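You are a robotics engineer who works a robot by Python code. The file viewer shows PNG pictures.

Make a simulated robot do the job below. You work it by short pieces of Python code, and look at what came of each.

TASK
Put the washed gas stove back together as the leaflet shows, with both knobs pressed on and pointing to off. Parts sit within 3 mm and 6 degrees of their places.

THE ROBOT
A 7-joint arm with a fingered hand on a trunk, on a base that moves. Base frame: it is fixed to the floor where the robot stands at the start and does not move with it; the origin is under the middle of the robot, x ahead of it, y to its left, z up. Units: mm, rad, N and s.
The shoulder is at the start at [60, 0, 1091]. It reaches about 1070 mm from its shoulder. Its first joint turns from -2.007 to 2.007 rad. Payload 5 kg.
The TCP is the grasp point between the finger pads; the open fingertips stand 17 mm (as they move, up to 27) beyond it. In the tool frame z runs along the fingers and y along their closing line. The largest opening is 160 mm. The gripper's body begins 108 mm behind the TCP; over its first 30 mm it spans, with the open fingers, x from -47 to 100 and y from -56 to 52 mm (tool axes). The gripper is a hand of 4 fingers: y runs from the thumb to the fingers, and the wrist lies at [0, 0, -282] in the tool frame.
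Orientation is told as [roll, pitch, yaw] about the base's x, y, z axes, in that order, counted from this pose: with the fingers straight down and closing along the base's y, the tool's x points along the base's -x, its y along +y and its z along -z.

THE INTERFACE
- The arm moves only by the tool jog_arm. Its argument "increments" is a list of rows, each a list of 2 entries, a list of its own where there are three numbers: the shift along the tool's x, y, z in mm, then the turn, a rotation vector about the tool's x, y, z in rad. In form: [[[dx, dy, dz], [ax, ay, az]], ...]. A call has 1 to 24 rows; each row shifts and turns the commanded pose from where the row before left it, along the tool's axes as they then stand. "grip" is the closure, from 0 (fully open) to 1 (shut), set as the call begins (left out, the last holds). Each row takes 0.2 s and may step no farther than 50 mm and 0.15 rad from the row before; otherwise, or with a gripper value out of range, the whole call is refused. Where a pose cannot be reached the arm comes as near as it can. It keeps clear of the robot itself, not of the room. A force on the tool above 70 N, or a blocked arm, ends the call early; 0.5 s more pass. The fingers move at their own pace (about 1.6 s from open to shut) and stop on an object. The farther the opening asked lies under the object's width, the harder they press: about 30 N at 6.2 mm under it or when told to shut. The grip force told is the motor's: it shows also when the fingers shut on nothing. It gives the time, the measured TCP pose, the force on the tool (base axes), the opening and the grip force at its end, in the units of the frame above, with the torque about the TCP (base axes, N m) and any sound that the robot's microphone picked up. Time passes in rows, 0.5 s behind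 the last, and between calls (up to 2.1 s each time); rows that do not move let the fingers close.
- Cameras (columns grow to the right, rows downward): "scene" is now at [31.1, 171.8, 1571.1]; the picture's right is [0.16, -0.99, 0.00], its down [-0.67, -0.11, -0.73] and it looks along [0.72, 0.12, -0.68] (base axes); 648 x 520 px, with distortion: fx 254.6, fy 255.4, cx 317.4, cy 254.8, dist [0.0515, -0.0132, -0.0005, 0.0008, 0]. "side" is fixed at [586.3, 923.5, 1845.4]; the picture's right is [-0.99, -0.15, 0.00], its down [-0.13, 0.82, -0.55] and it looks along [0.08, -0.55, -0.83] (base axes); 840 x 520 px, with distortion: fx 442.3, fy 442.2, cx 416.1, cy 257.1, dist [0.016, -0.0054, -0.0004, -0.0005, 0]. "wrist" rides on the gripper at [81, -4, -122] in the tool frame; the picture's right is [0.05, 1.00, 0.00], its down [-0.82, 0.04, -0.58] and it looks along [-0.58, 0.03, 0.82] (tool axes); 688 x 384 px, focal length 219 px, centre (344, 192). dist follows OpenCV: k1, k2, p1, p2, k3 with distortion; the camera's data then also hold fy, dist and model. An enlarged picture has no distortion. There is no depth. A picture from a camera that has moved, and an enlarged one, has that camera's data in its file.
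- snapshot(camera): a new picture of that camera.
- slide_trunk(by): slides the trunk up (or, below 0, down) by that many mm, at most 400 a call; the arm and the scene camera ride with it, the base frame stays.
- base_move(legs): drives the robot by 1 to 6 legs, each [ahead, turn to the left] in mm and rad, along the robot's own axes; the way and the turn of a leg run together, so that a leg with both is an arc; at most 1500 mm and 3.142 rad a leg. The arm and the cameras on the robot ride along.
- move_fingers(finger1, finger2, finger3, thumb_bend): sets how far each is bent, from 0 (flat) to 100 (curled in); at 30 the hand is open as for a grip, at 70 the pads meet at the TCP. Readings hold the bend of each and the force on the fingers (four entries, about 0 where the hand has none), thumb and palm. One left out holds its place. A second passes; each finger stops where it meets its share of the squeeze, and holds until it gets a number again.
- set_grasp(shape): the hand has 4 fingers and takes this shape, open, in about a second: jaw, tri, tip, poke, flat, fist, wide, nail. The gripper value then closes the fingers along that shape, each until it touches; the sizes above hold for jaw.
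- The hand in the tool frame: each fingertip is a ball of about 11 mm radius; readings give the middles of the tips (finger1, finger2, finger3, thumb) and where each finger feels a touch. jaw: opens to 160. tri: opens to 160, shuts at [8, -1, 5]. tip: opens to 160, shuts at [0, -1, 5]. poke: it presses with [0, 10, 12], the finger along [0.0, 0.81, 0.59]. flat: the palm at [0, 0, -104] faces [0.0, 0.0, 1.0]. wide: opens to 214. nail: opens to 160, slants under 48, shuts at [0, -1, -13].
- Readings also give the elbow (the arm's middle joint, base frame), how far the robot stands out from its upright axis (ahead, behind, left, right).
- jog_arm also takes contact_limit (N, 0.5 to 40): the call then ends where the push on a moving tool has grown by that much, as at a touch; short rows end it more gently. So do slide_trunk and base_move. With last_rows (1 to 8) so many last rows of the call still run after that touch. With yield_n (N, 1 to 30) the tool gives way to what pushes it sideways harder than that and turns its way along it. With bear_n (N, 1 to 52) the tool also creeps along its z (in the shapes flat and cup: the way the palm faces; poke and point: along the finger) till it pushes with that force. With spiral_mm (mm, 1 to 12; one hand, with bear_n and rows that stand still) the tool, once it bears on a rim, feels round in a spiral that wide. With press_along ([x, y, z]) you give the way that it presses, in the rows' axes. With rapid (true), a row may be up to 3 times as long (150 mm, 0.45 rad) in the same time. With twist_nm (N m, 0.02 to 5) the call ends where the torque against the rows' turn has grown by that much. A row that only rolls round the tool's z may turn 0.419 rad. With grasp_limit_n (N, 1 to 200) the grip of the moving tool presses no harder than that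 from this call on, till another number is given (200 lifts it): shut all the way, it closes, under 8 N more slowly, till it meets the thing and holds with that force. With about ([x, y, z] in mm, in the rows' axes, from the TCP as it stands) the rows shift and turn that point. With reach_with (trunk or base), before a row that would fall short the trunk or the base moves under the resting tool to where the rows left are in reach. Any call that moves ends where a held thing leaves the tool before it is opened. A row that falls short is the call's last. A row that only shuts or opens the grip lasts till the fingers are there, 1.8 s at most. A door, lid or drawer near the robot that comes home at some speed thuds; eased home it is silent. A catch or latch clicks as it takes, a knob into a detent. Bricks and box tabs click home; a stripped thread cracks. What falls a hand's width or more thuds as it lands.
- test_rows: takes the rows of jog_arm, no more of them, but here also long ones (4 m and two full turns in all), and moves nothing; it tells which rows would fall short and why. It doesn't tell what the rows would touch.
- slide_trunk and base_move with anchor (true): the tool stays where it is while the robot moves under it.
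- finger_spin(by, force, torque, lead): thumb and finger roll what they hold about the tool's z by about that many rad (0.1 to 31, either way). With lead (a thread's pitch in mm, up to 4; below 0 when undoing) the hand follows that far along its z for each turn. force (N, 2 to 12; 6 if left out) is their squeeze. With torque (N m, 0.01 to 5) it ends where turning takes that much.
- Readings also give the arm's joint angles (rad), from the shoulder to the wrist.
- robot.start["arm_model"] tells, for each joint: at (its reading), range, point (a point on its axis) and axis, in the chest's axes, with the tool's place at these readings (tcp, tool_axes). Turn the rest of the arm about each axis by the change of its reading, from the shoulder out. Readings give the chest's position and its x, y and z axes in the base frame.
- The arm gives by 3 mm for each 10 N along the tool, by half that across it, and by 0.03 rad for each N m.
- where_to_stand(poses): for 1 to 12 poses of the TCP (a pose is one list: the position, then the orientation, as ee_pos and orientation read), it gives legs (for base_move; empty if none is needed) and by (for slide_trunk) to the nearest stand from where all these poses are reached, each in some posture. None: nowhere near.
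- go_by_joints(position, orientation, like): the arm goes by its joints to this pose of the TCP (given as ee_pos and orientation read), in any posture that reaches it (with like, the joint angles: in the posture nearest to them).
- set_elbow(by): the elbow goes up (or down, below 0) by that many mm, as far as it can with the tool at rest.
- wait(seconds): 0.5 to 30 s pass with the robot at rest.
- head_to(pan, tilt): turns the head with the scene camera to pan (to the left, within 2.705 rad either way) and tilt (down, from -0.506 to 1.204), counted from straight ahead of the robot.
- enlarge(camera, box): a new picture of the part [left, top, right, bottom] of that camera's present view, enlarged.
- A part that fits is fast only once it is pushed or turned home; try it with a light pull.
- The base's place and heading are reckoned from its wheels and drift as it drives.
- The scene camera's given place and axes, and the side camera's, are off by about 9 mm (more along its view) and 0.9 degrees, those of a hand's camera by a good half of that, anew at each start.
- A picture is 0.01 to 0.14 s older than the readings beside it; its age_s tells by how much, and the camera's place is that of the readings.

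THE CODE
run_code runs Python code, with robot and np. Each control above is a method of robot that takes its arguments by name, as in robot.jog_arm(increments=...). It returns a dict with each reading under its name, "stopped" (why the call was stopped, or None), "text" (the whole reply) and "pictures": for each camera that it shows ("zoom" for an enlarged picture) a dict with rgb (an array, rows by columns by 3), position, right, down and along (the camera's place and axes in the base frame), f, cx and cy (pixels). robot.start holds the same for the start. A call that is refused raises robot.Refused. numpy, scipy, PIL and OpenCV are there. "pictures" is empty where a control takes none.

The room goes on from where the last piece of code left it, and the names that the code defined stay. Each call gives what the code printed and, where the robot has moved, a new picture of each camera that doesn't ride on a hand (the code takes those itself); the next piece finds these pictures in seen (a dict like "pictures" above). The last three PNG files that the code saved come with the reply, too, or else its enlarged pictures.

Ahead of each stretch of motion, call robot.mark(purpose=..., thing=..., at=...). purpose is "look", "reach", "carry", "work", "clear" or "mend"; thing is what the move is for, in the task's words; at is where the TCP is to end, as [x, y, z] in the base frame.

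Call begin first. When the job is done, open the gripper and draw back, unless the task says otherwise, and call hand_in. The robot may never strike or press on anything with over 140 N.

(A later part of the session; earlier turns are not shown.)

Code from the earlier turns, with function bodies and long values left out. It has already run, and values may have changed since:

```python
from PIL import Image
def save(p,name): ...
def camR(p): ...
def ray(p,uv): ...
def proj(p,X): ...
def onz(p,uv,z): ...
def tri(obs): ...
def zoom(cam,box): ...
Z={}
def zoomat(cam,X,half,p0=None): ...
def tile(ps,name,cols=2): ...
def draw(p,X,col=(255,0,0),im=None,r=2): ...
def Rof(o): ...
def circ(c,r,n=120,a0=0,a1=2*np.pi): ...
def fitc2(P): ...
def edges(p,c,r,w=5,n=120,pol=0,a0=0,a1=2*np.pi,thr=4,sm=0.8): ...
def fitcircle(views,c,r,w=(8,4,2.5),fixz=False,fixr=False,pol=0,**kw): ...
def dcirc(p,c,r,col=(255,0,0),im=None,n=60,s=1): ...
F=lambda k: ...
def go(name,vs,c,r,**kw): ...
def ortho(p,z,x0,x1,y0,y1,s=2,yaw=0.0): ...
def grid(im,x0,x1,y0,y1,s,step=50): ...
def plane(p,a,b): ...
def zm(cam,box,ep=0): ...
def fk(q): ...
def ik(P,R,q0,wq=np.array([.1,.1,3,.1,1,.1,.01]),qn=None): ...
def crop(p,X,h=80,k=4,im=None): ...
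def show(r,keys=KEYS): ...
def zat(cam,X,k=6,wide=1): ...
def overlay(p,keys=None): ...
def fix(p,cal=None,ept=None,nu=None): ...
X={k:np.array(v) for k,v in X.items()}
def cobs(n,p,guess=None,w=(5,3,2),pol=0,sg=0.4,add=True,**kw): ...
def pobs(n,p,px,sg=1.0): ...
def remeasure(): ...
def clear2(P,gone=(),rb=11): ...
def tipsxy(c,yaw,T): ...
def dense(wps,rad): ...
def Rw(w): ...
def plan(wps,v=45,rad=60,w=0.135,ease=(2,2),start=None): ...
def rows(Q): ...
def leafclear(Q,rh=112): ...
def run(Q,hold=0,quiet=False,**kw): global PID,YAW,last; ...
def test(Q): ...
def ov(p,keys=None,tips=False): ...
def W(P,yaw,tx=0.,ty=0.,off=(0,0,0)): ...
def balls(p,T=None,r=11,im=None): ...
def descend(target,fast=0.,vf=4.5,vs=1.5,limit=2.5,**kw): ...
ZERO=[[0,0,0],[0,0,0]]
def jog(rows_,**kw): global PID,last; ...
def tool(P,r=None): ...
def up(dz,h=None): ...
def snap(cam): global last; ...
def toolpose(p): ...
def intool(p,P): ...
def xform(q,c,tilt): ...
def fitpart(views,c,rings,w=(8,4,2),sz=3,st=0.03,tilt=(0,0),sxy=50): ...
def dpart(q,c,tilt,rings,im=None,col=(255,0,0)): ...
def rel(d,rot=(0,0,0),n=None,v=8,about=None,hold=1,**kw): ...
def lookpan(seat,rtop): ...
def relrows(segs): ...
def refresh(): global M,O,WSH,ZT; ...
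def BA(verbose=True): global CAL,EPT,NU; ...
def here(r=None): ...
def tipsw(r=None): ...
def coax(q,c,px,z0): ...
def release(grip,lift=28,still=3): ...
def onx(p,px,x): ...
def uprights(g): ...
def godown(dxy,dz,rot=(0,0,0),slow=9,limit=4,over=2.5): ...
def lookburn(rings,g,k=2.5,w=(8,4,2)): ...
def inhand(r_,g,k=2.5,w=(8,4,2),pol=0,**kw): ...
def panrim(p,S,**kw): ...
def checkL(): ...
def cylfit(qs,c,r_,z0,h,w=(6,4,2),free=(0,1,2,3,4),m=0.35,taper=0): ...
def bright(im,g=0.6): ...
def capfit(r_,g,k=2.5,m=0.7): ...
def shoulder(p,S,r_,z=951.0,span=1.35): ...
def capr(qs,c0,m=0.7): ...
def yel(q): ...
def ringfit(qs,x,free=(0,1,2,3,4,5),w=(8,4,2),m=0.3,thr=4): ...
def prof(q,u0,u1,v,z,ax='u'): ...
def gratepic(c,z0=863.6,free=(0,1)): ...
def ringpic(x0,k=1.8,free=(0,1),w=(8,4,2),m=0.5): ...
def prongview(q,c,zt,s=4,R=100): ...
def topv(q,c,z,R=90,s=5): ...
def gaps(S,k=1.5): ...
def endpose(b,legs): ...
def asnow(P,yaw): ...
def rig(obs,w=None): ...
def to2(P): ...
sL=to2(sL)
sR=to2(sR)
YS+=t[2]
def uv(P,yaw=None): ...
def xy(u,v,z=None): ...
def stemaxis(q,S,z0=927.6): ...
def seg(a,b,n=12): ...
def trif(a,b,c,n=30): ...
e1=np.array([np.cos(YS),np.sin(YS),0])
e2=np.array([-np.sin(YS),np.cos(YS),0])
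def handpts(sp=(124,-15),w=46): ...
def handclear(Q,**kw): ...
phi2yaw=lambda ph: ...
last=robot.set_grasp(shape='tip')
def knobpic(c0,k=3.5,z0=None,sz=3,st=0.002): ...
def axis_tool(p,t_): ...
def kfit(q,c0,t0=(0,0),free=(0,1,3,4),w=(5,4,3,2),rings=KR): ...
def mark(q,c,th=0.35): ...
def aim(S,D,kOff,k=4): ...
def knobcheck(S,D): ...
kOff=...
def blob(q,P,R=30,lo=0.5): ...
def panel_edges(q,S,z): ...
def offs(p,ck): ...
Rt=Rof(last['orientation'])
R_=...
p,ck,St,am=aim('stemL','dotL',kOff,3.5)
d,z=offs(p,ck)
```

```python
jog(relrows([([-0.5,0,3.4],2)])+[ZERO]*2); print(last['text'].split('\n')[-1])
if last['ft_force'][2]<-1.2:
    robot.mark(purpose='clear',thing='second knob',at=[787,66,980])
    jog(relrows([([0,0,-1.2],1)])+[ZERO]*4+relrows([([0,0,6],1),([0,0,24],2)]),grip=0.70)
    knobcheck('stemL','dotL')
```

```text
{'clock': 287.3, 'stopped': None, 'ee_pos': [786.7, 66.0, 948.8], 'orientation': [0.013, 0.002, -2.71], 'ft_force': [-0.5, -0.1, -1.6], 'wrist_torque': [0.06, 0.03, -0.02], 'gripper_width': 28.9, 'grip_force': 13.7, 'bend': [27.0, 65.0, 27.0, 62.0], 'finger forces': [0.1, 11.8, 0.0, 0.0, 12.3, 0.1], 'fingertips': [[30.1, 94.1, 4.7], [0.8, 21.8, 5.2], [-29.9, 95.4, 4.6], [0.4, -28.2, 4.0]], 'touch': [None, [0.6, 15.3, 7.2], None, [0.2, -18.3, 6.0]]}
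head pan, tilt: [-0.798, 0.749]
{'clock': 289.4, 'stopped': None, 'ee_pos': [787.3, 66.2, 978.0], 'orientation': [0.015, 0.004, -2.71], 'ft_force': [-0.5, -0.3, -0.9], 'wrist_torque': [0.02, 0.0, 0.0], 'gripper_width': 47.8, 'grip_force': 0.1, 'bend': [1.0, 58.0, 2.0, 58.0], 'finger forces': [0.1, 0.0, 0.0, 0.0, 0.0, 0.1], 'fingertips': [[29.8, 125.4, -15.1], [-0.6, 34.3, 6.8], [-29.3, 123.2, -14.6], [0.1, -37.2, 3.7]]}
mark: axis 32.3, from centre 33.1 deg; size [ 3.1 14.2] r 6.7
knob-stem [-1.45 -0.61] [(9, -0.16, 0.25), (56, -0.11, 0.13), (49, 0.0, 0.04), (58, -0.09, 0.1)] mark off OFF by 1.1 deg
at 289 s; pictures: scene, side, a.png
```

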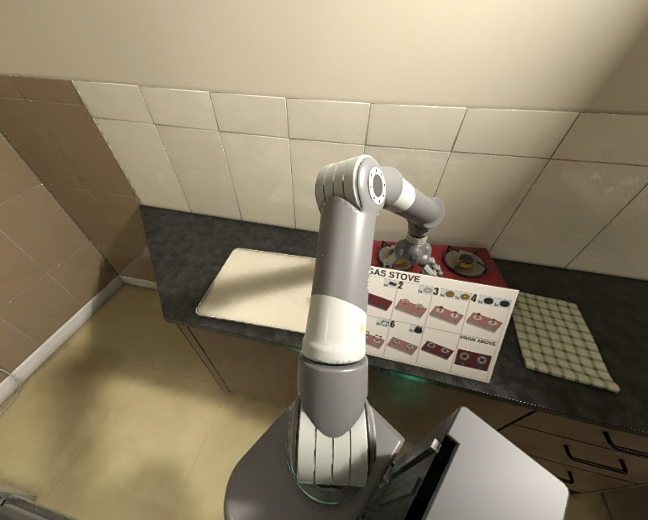

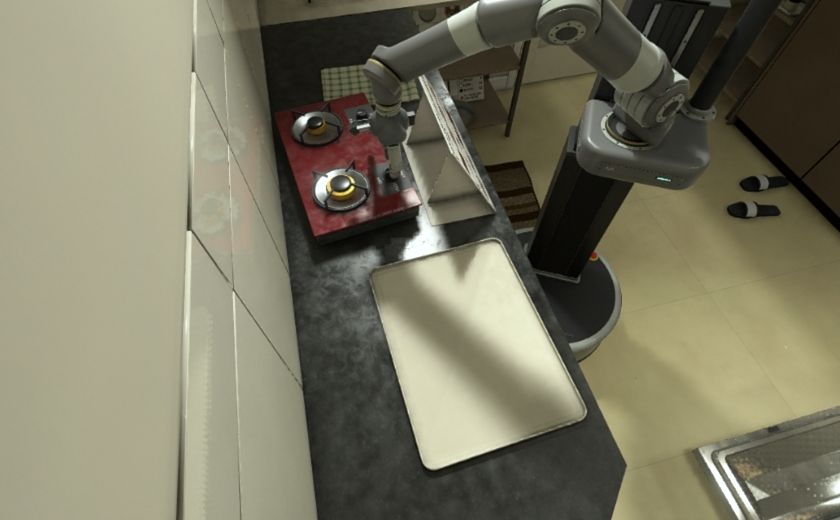

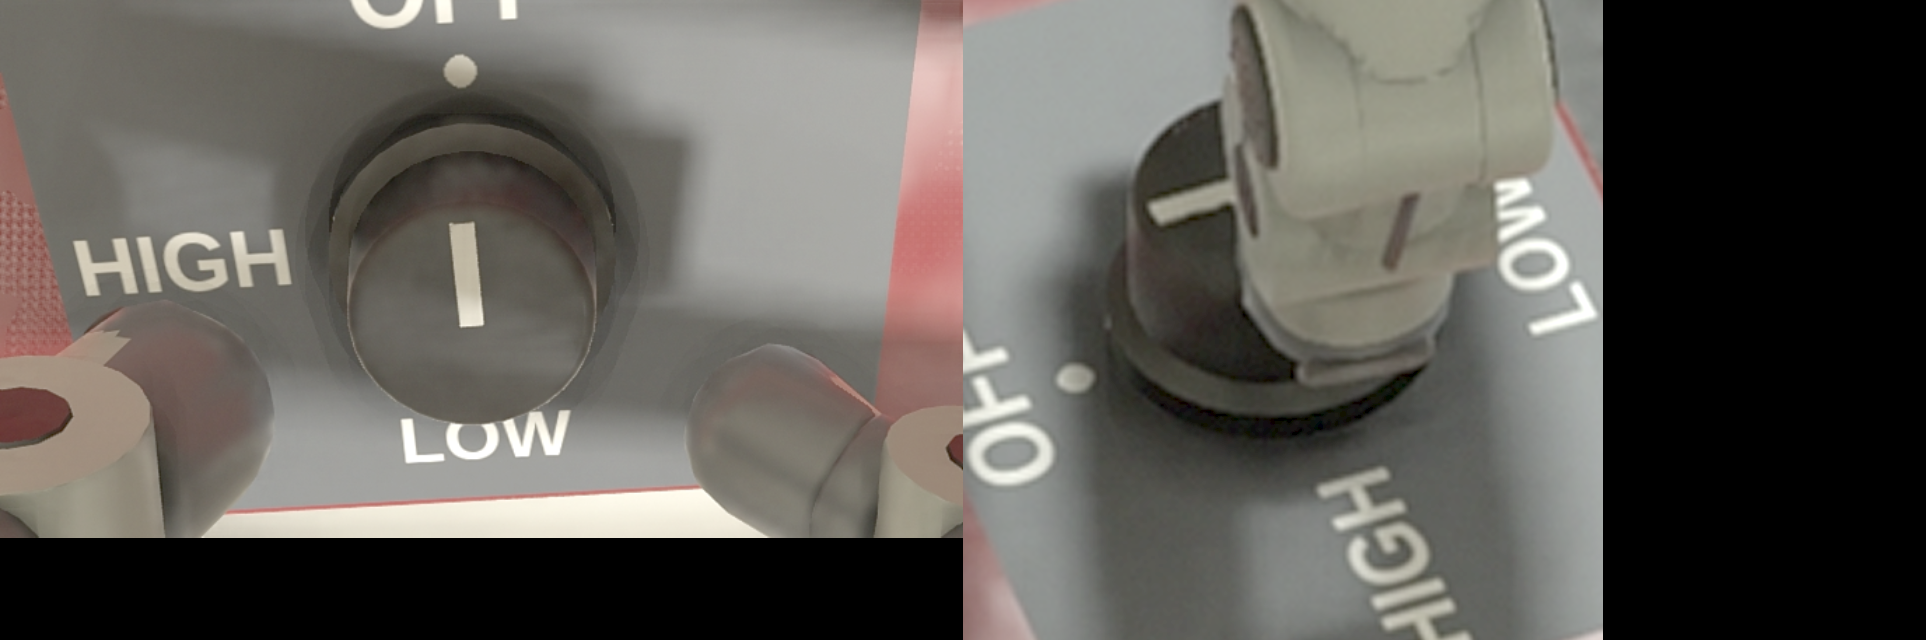

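```python
h=here(); snap('wrist'); Z['fin_wL']=zat('wrist',sL,2.2); Z['fin_wR']=zat('wrist',sR,5)
E_=W(xy(690,110,1085),h[3]+0.15)
wp=[W(xy(778,-245,1040),h[3]), W(xy(780,10,1075),h[3]+0.08), E_]
Q=plan(wp,v=44,rad=[45,90],ease=(1,3)); test(Q); hc=handclear(Q,w=160); print(hc)
if hc['leaflet']>30:
    robot.mark(purpose='clear',thing='gas stove',at=[float(v) for v in E_[:3]])
    run(Q,grip=0)
snap('side'); snap('scene')
for n,S in(('L',sL),('R',sR)):
    Z['fin_s'+n]=zat('side',S-40*e1,6); Z['fin_c'+n]=zat('scene',S,6)
tile([bright(Z[k]['rgb'],0.7) for k in('fin_sL','fin_cL','fin_sR','fin_cR')],'a.png')
tile([bright(Z[k]['rgb'],0.7) for k in('fin_wL','fin_wR')],'b.png')
```

```text
12 rows; leaflet clearance 6.9 | every row is in reach
{'leaflet': 43.4, 'grates': 68.1, 'rim': 166.7, 'stove': 32.4}
{'clock': 292.1, 'stopped': None, 'ee_pos': [587.4, 373.0, 1085.9], 'orientation': [0.002, -0.007, -2.566], 'ft_force': [0.1, 0.8, -0.5], 'wrist_torque': [-0.05, -0.01, -0.01], 'gripper_width': 159.2, 'grip_force': 0.1, 'bend': [1.0, 30.0, 2.0, 30.0], 'finger forces': [0.0, 0.0, 0.1, 0.0, 0.0, 0.1], 'fingertips': [[29.8, 125.4, -15.1], [0.1, 90.0, 6.5], [-30.3, 124.6, -15.0], [0.0, -93.3, 3.9]], 'joint angles': [0.134, 0.555, -0.724, 1.682, 0.059, 1.257, 1.117], 'elbow': [271.4, 201.8, 1529.3], 'robot x, y, heading': [183.9, -74.0, 1.458], 'chest position': [184.8, -76.1, 1213.5]}
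err [ 2.07 -1.5   0.9 ] [-7.5 -5.5  4.8] mrad
at 292 s; pictures: scene, side, a.png, b.png
```

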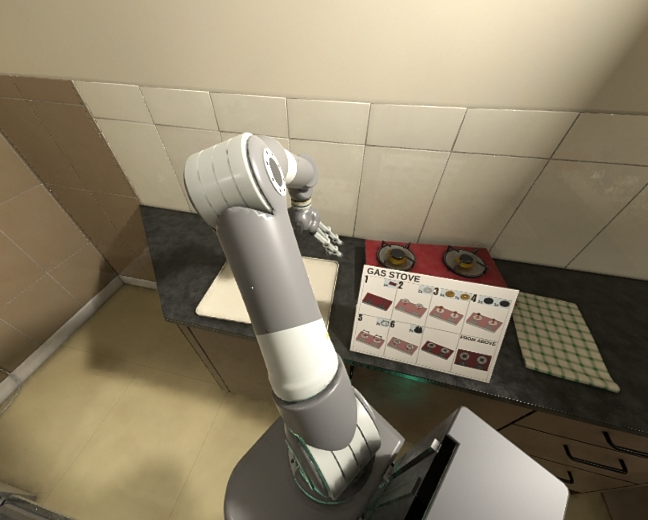

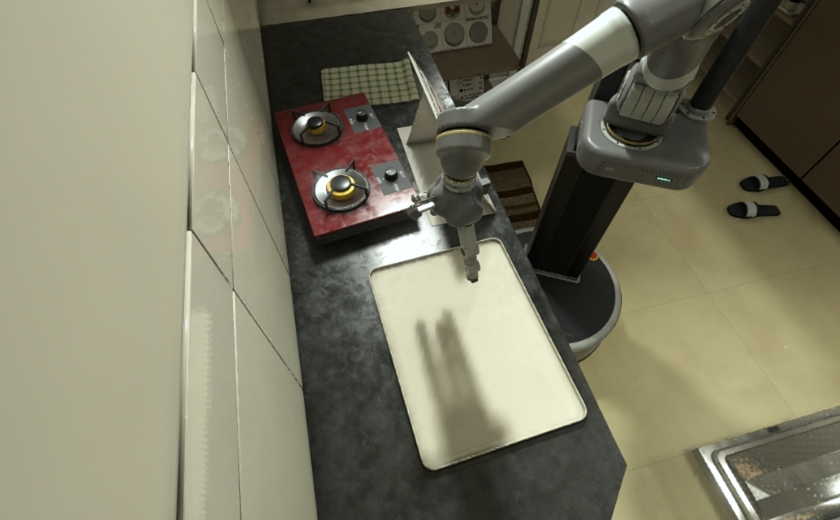

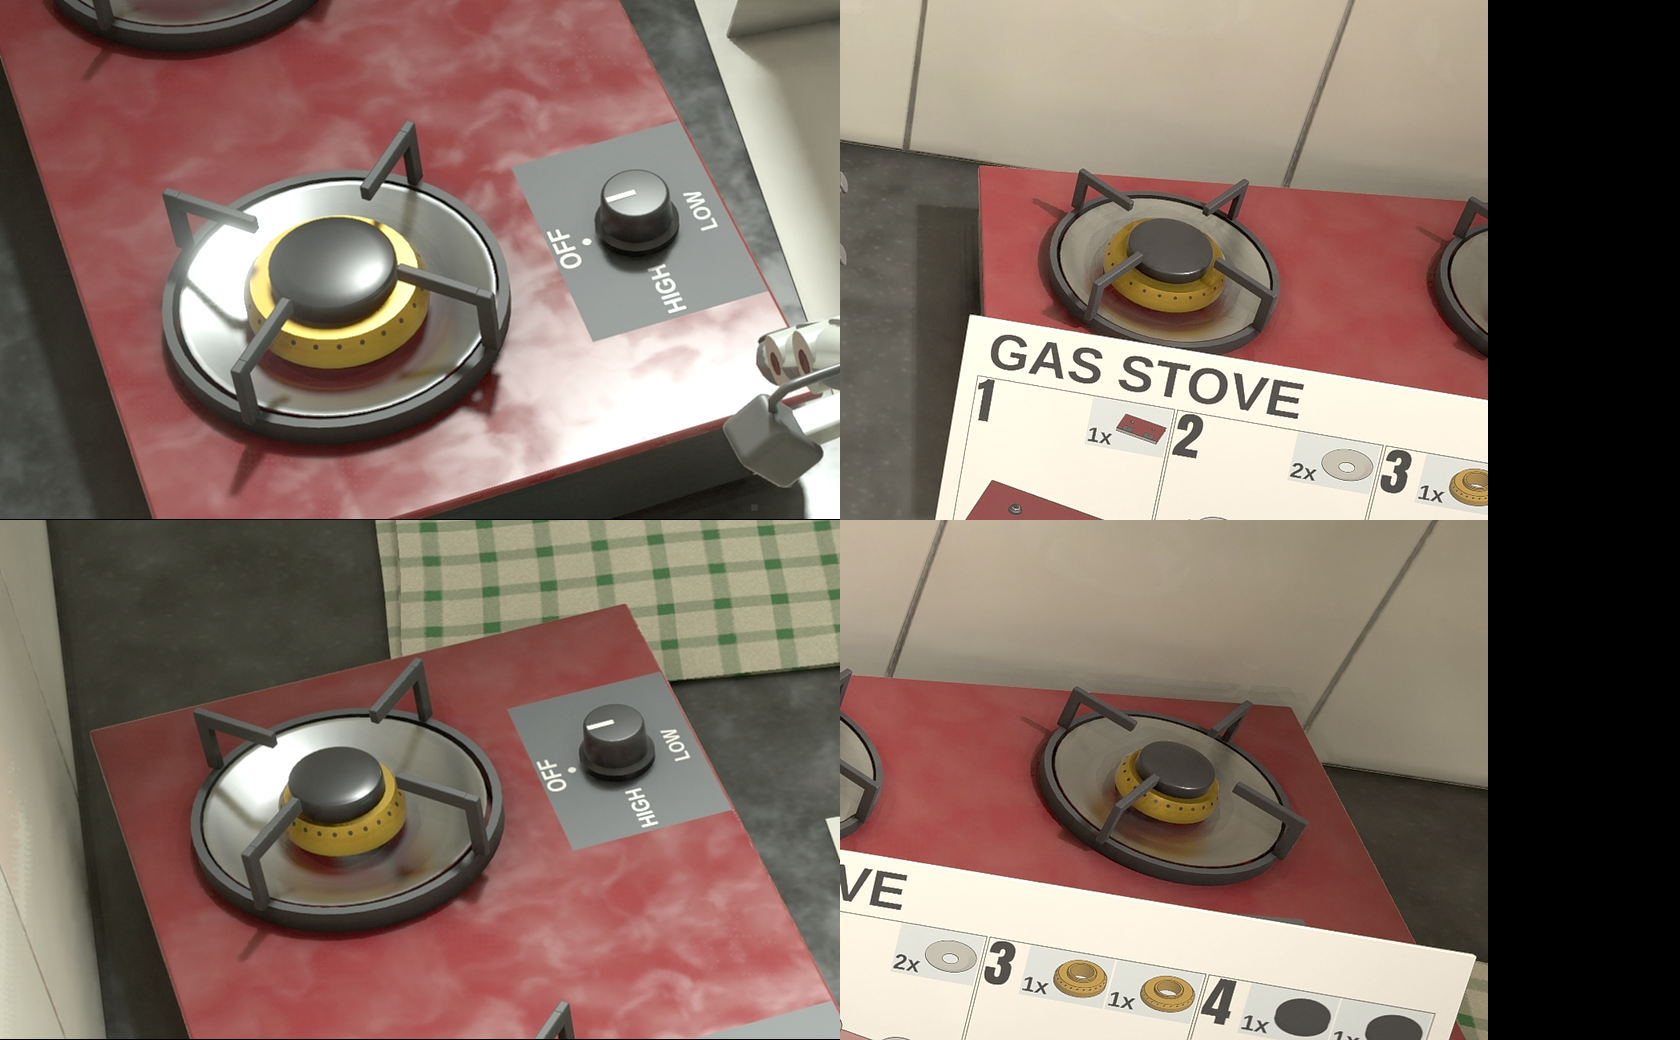

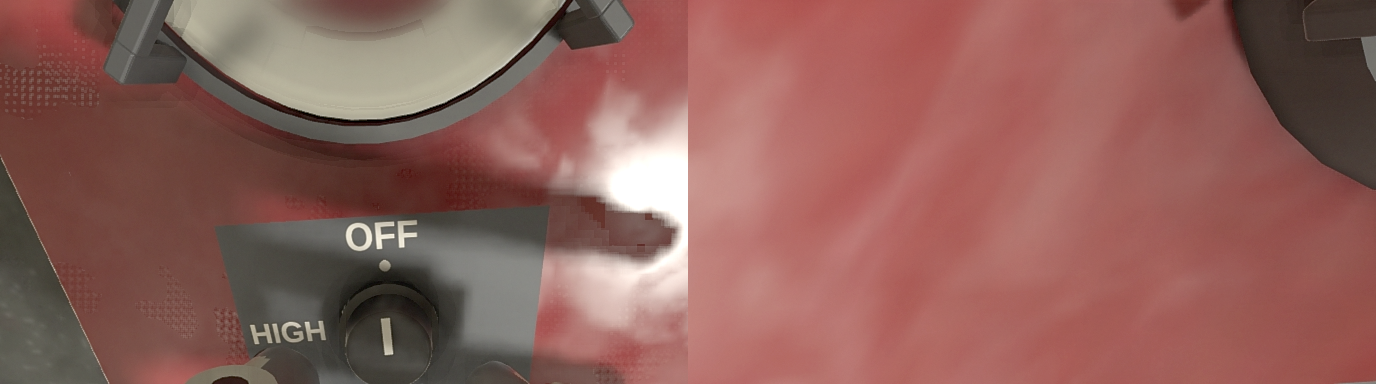

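```python
ims=[]
for n,S,rs,rc,st in(('L',sL,37.5,28.7,'stemL'),('R',sR,27.7,23.7,'stemR')):
    qs=[F('fin_s'+n),F('fin_c'+n)]
    pn=fitcircle(qs,[S[0],S[1],938.3],71.7,w=(4,2,1.5),pol=-1); rg=fitcircle(qs,[S[0],S[1],939],74.3,w=(4,2,1.5),pol=1)
    print(n,'pan',(pn[0]-[S[0],S[1],0]),round(pn[1],1),'| ring',(rg[0]-[S[0],S[1],0]),round(rg[1],1))
    qy=[yel(q_) for q_ in qs]; R_=[]
    for j,q_ in enumerate(qs):
        az=np.arctan2(*(q_['position'][:2]-S[:2])[::-1]); R_+=[(rc,8.2,0,az+np.pi/2+0.2,az+3*np.pi/2-0.2,[j])]
        sh=fitcircle([q_],[S[0],S[1],951],rs,fixz=True,fixr=True,w=(4,3,2),a0=az-1.3,a1=az+1.3,thr=2); cp=fitcircle([q_],[S[0],S[1],959.2],rc,fixz=True,w=(5,3,2),a0=az+np.pi-1.4,a1=az+np.pi+1.4,thr=2)
        print('   view',j,'burner',(sh[0]-S)[:2],'cap',(cp[0]-S)[:2],round(cp[1],1))
    im=qs[0]['rgb']
    for r_,z_ in((rs,951),(rc,959.2),(71.7,938.3)): im=dcirc(qs[0],[S[0],S[1],z_],r_,im=im,n=40)
    ims+=[bright(im,0.7),prongview(qs[0],S,970.7,s=2.6)]
    am=mark(qs[0],np.r_[X[st][:2],928.3]); print('   knob off OFF by %.1f deg'%np.degrees(am-YS))
tile(ims,'a.png')
s=fix(zm('side',[260,30,600,480],2)); s=draw(s,[X[k] for k in('lTL','lTR','lBL','lfoot','cFL','cBR')]); Image.fromarray(bright(s,0.7)).save('b.png')
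```

```text
L pan [ -0.11  -0.4  939.05] 72.0 | ring [  0.4    0.37 939.95] 74.2
   view 0 burner [-0.16  0.05] cap [-0.19 -0.8 ] 28.7
   view 1 burner [-0.4  -0.75] cap [ 0.39 -0.7 ] 28.2
mark: axis 54.1, from centre 141.0 deg; size [ 7.7 25.3] r 9.4
   knob off OFF by 22.8 deg
R pan [ -0.05  -0.33 938.57] 72.0 | ring [ -0.93  -0.21 939.38] 74.3
   view 0 burner [0.26 0.66] cap [1.11 0.55] 23.4
   view 1 burner [ 0.01 -0.03] cap [1.38 0.47] 23.1
mark: axis 32.3, from centre 15.7 deg; size [ 3.5 14.3] r 6.8
   knob off OFF by 1.0 deg
at 292 s; pictures: a.png, b.png
```

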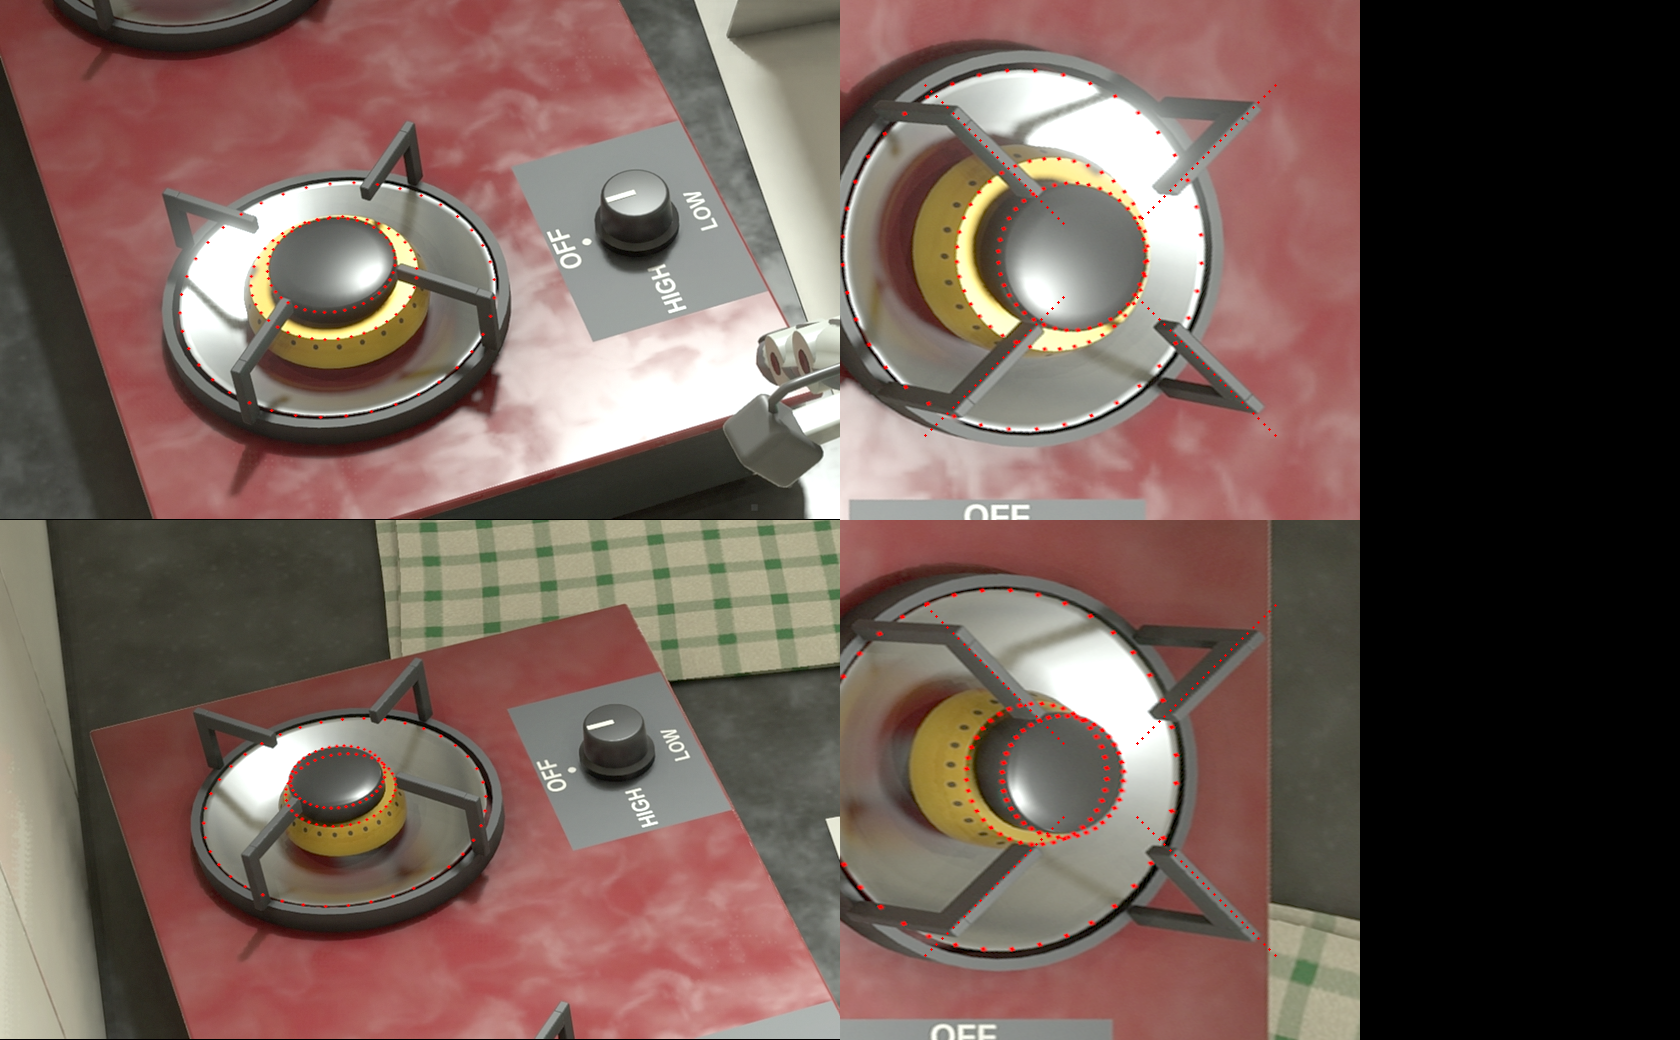

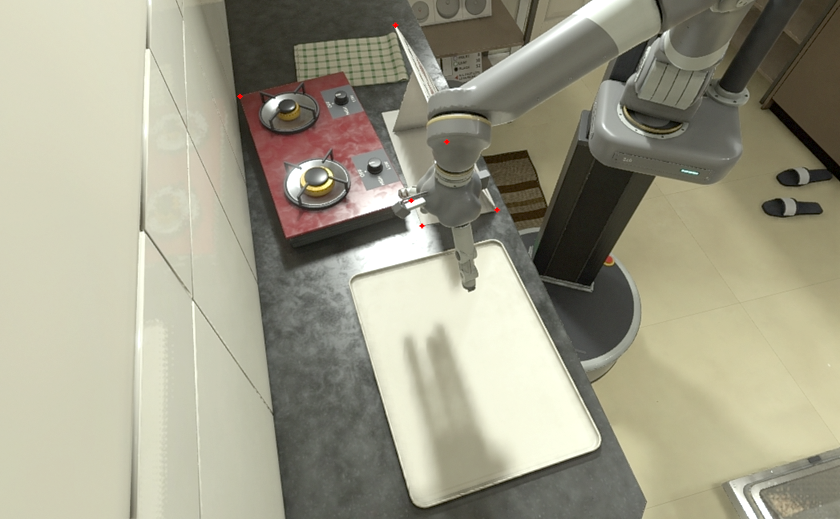

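```python
ims=[]
for st in('stemL','stemR'):
    c=np.r_[X[st][:2],928.3]; qk=fix(zat('side',c,6)); am=mark(qk,c,th=0.65); print(st,'off OFF by %.1f deg'%np.degrees(am-YS))
    u0,v0=uv(c[:2],YS)[0]; im=ortho(qk,949.7,u0-30,u0+30,v0-30,v0+30,8,YS).copy(); im[::6,240]=(255,0,0); ims.append(im)
tile(ims,'a.png')
```

```text
mark: axis 31.8, from centre 23.1 deg; size [ 2.3 14.1] r 7.5
stemL off OFF by 0.6 deg
mark: axis 32.2, from centre 16.7 deg; size [ 2.8 14.1] r 6.9
stemR off OFF by 1.0 deg
at 292 s; pictures: a.png
```

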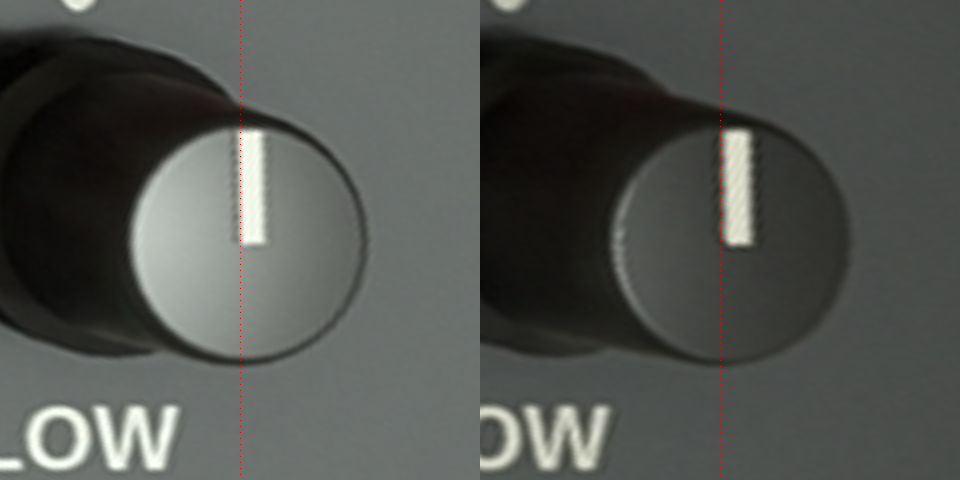

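Request:
hand_in()

```text
Handed in.
```

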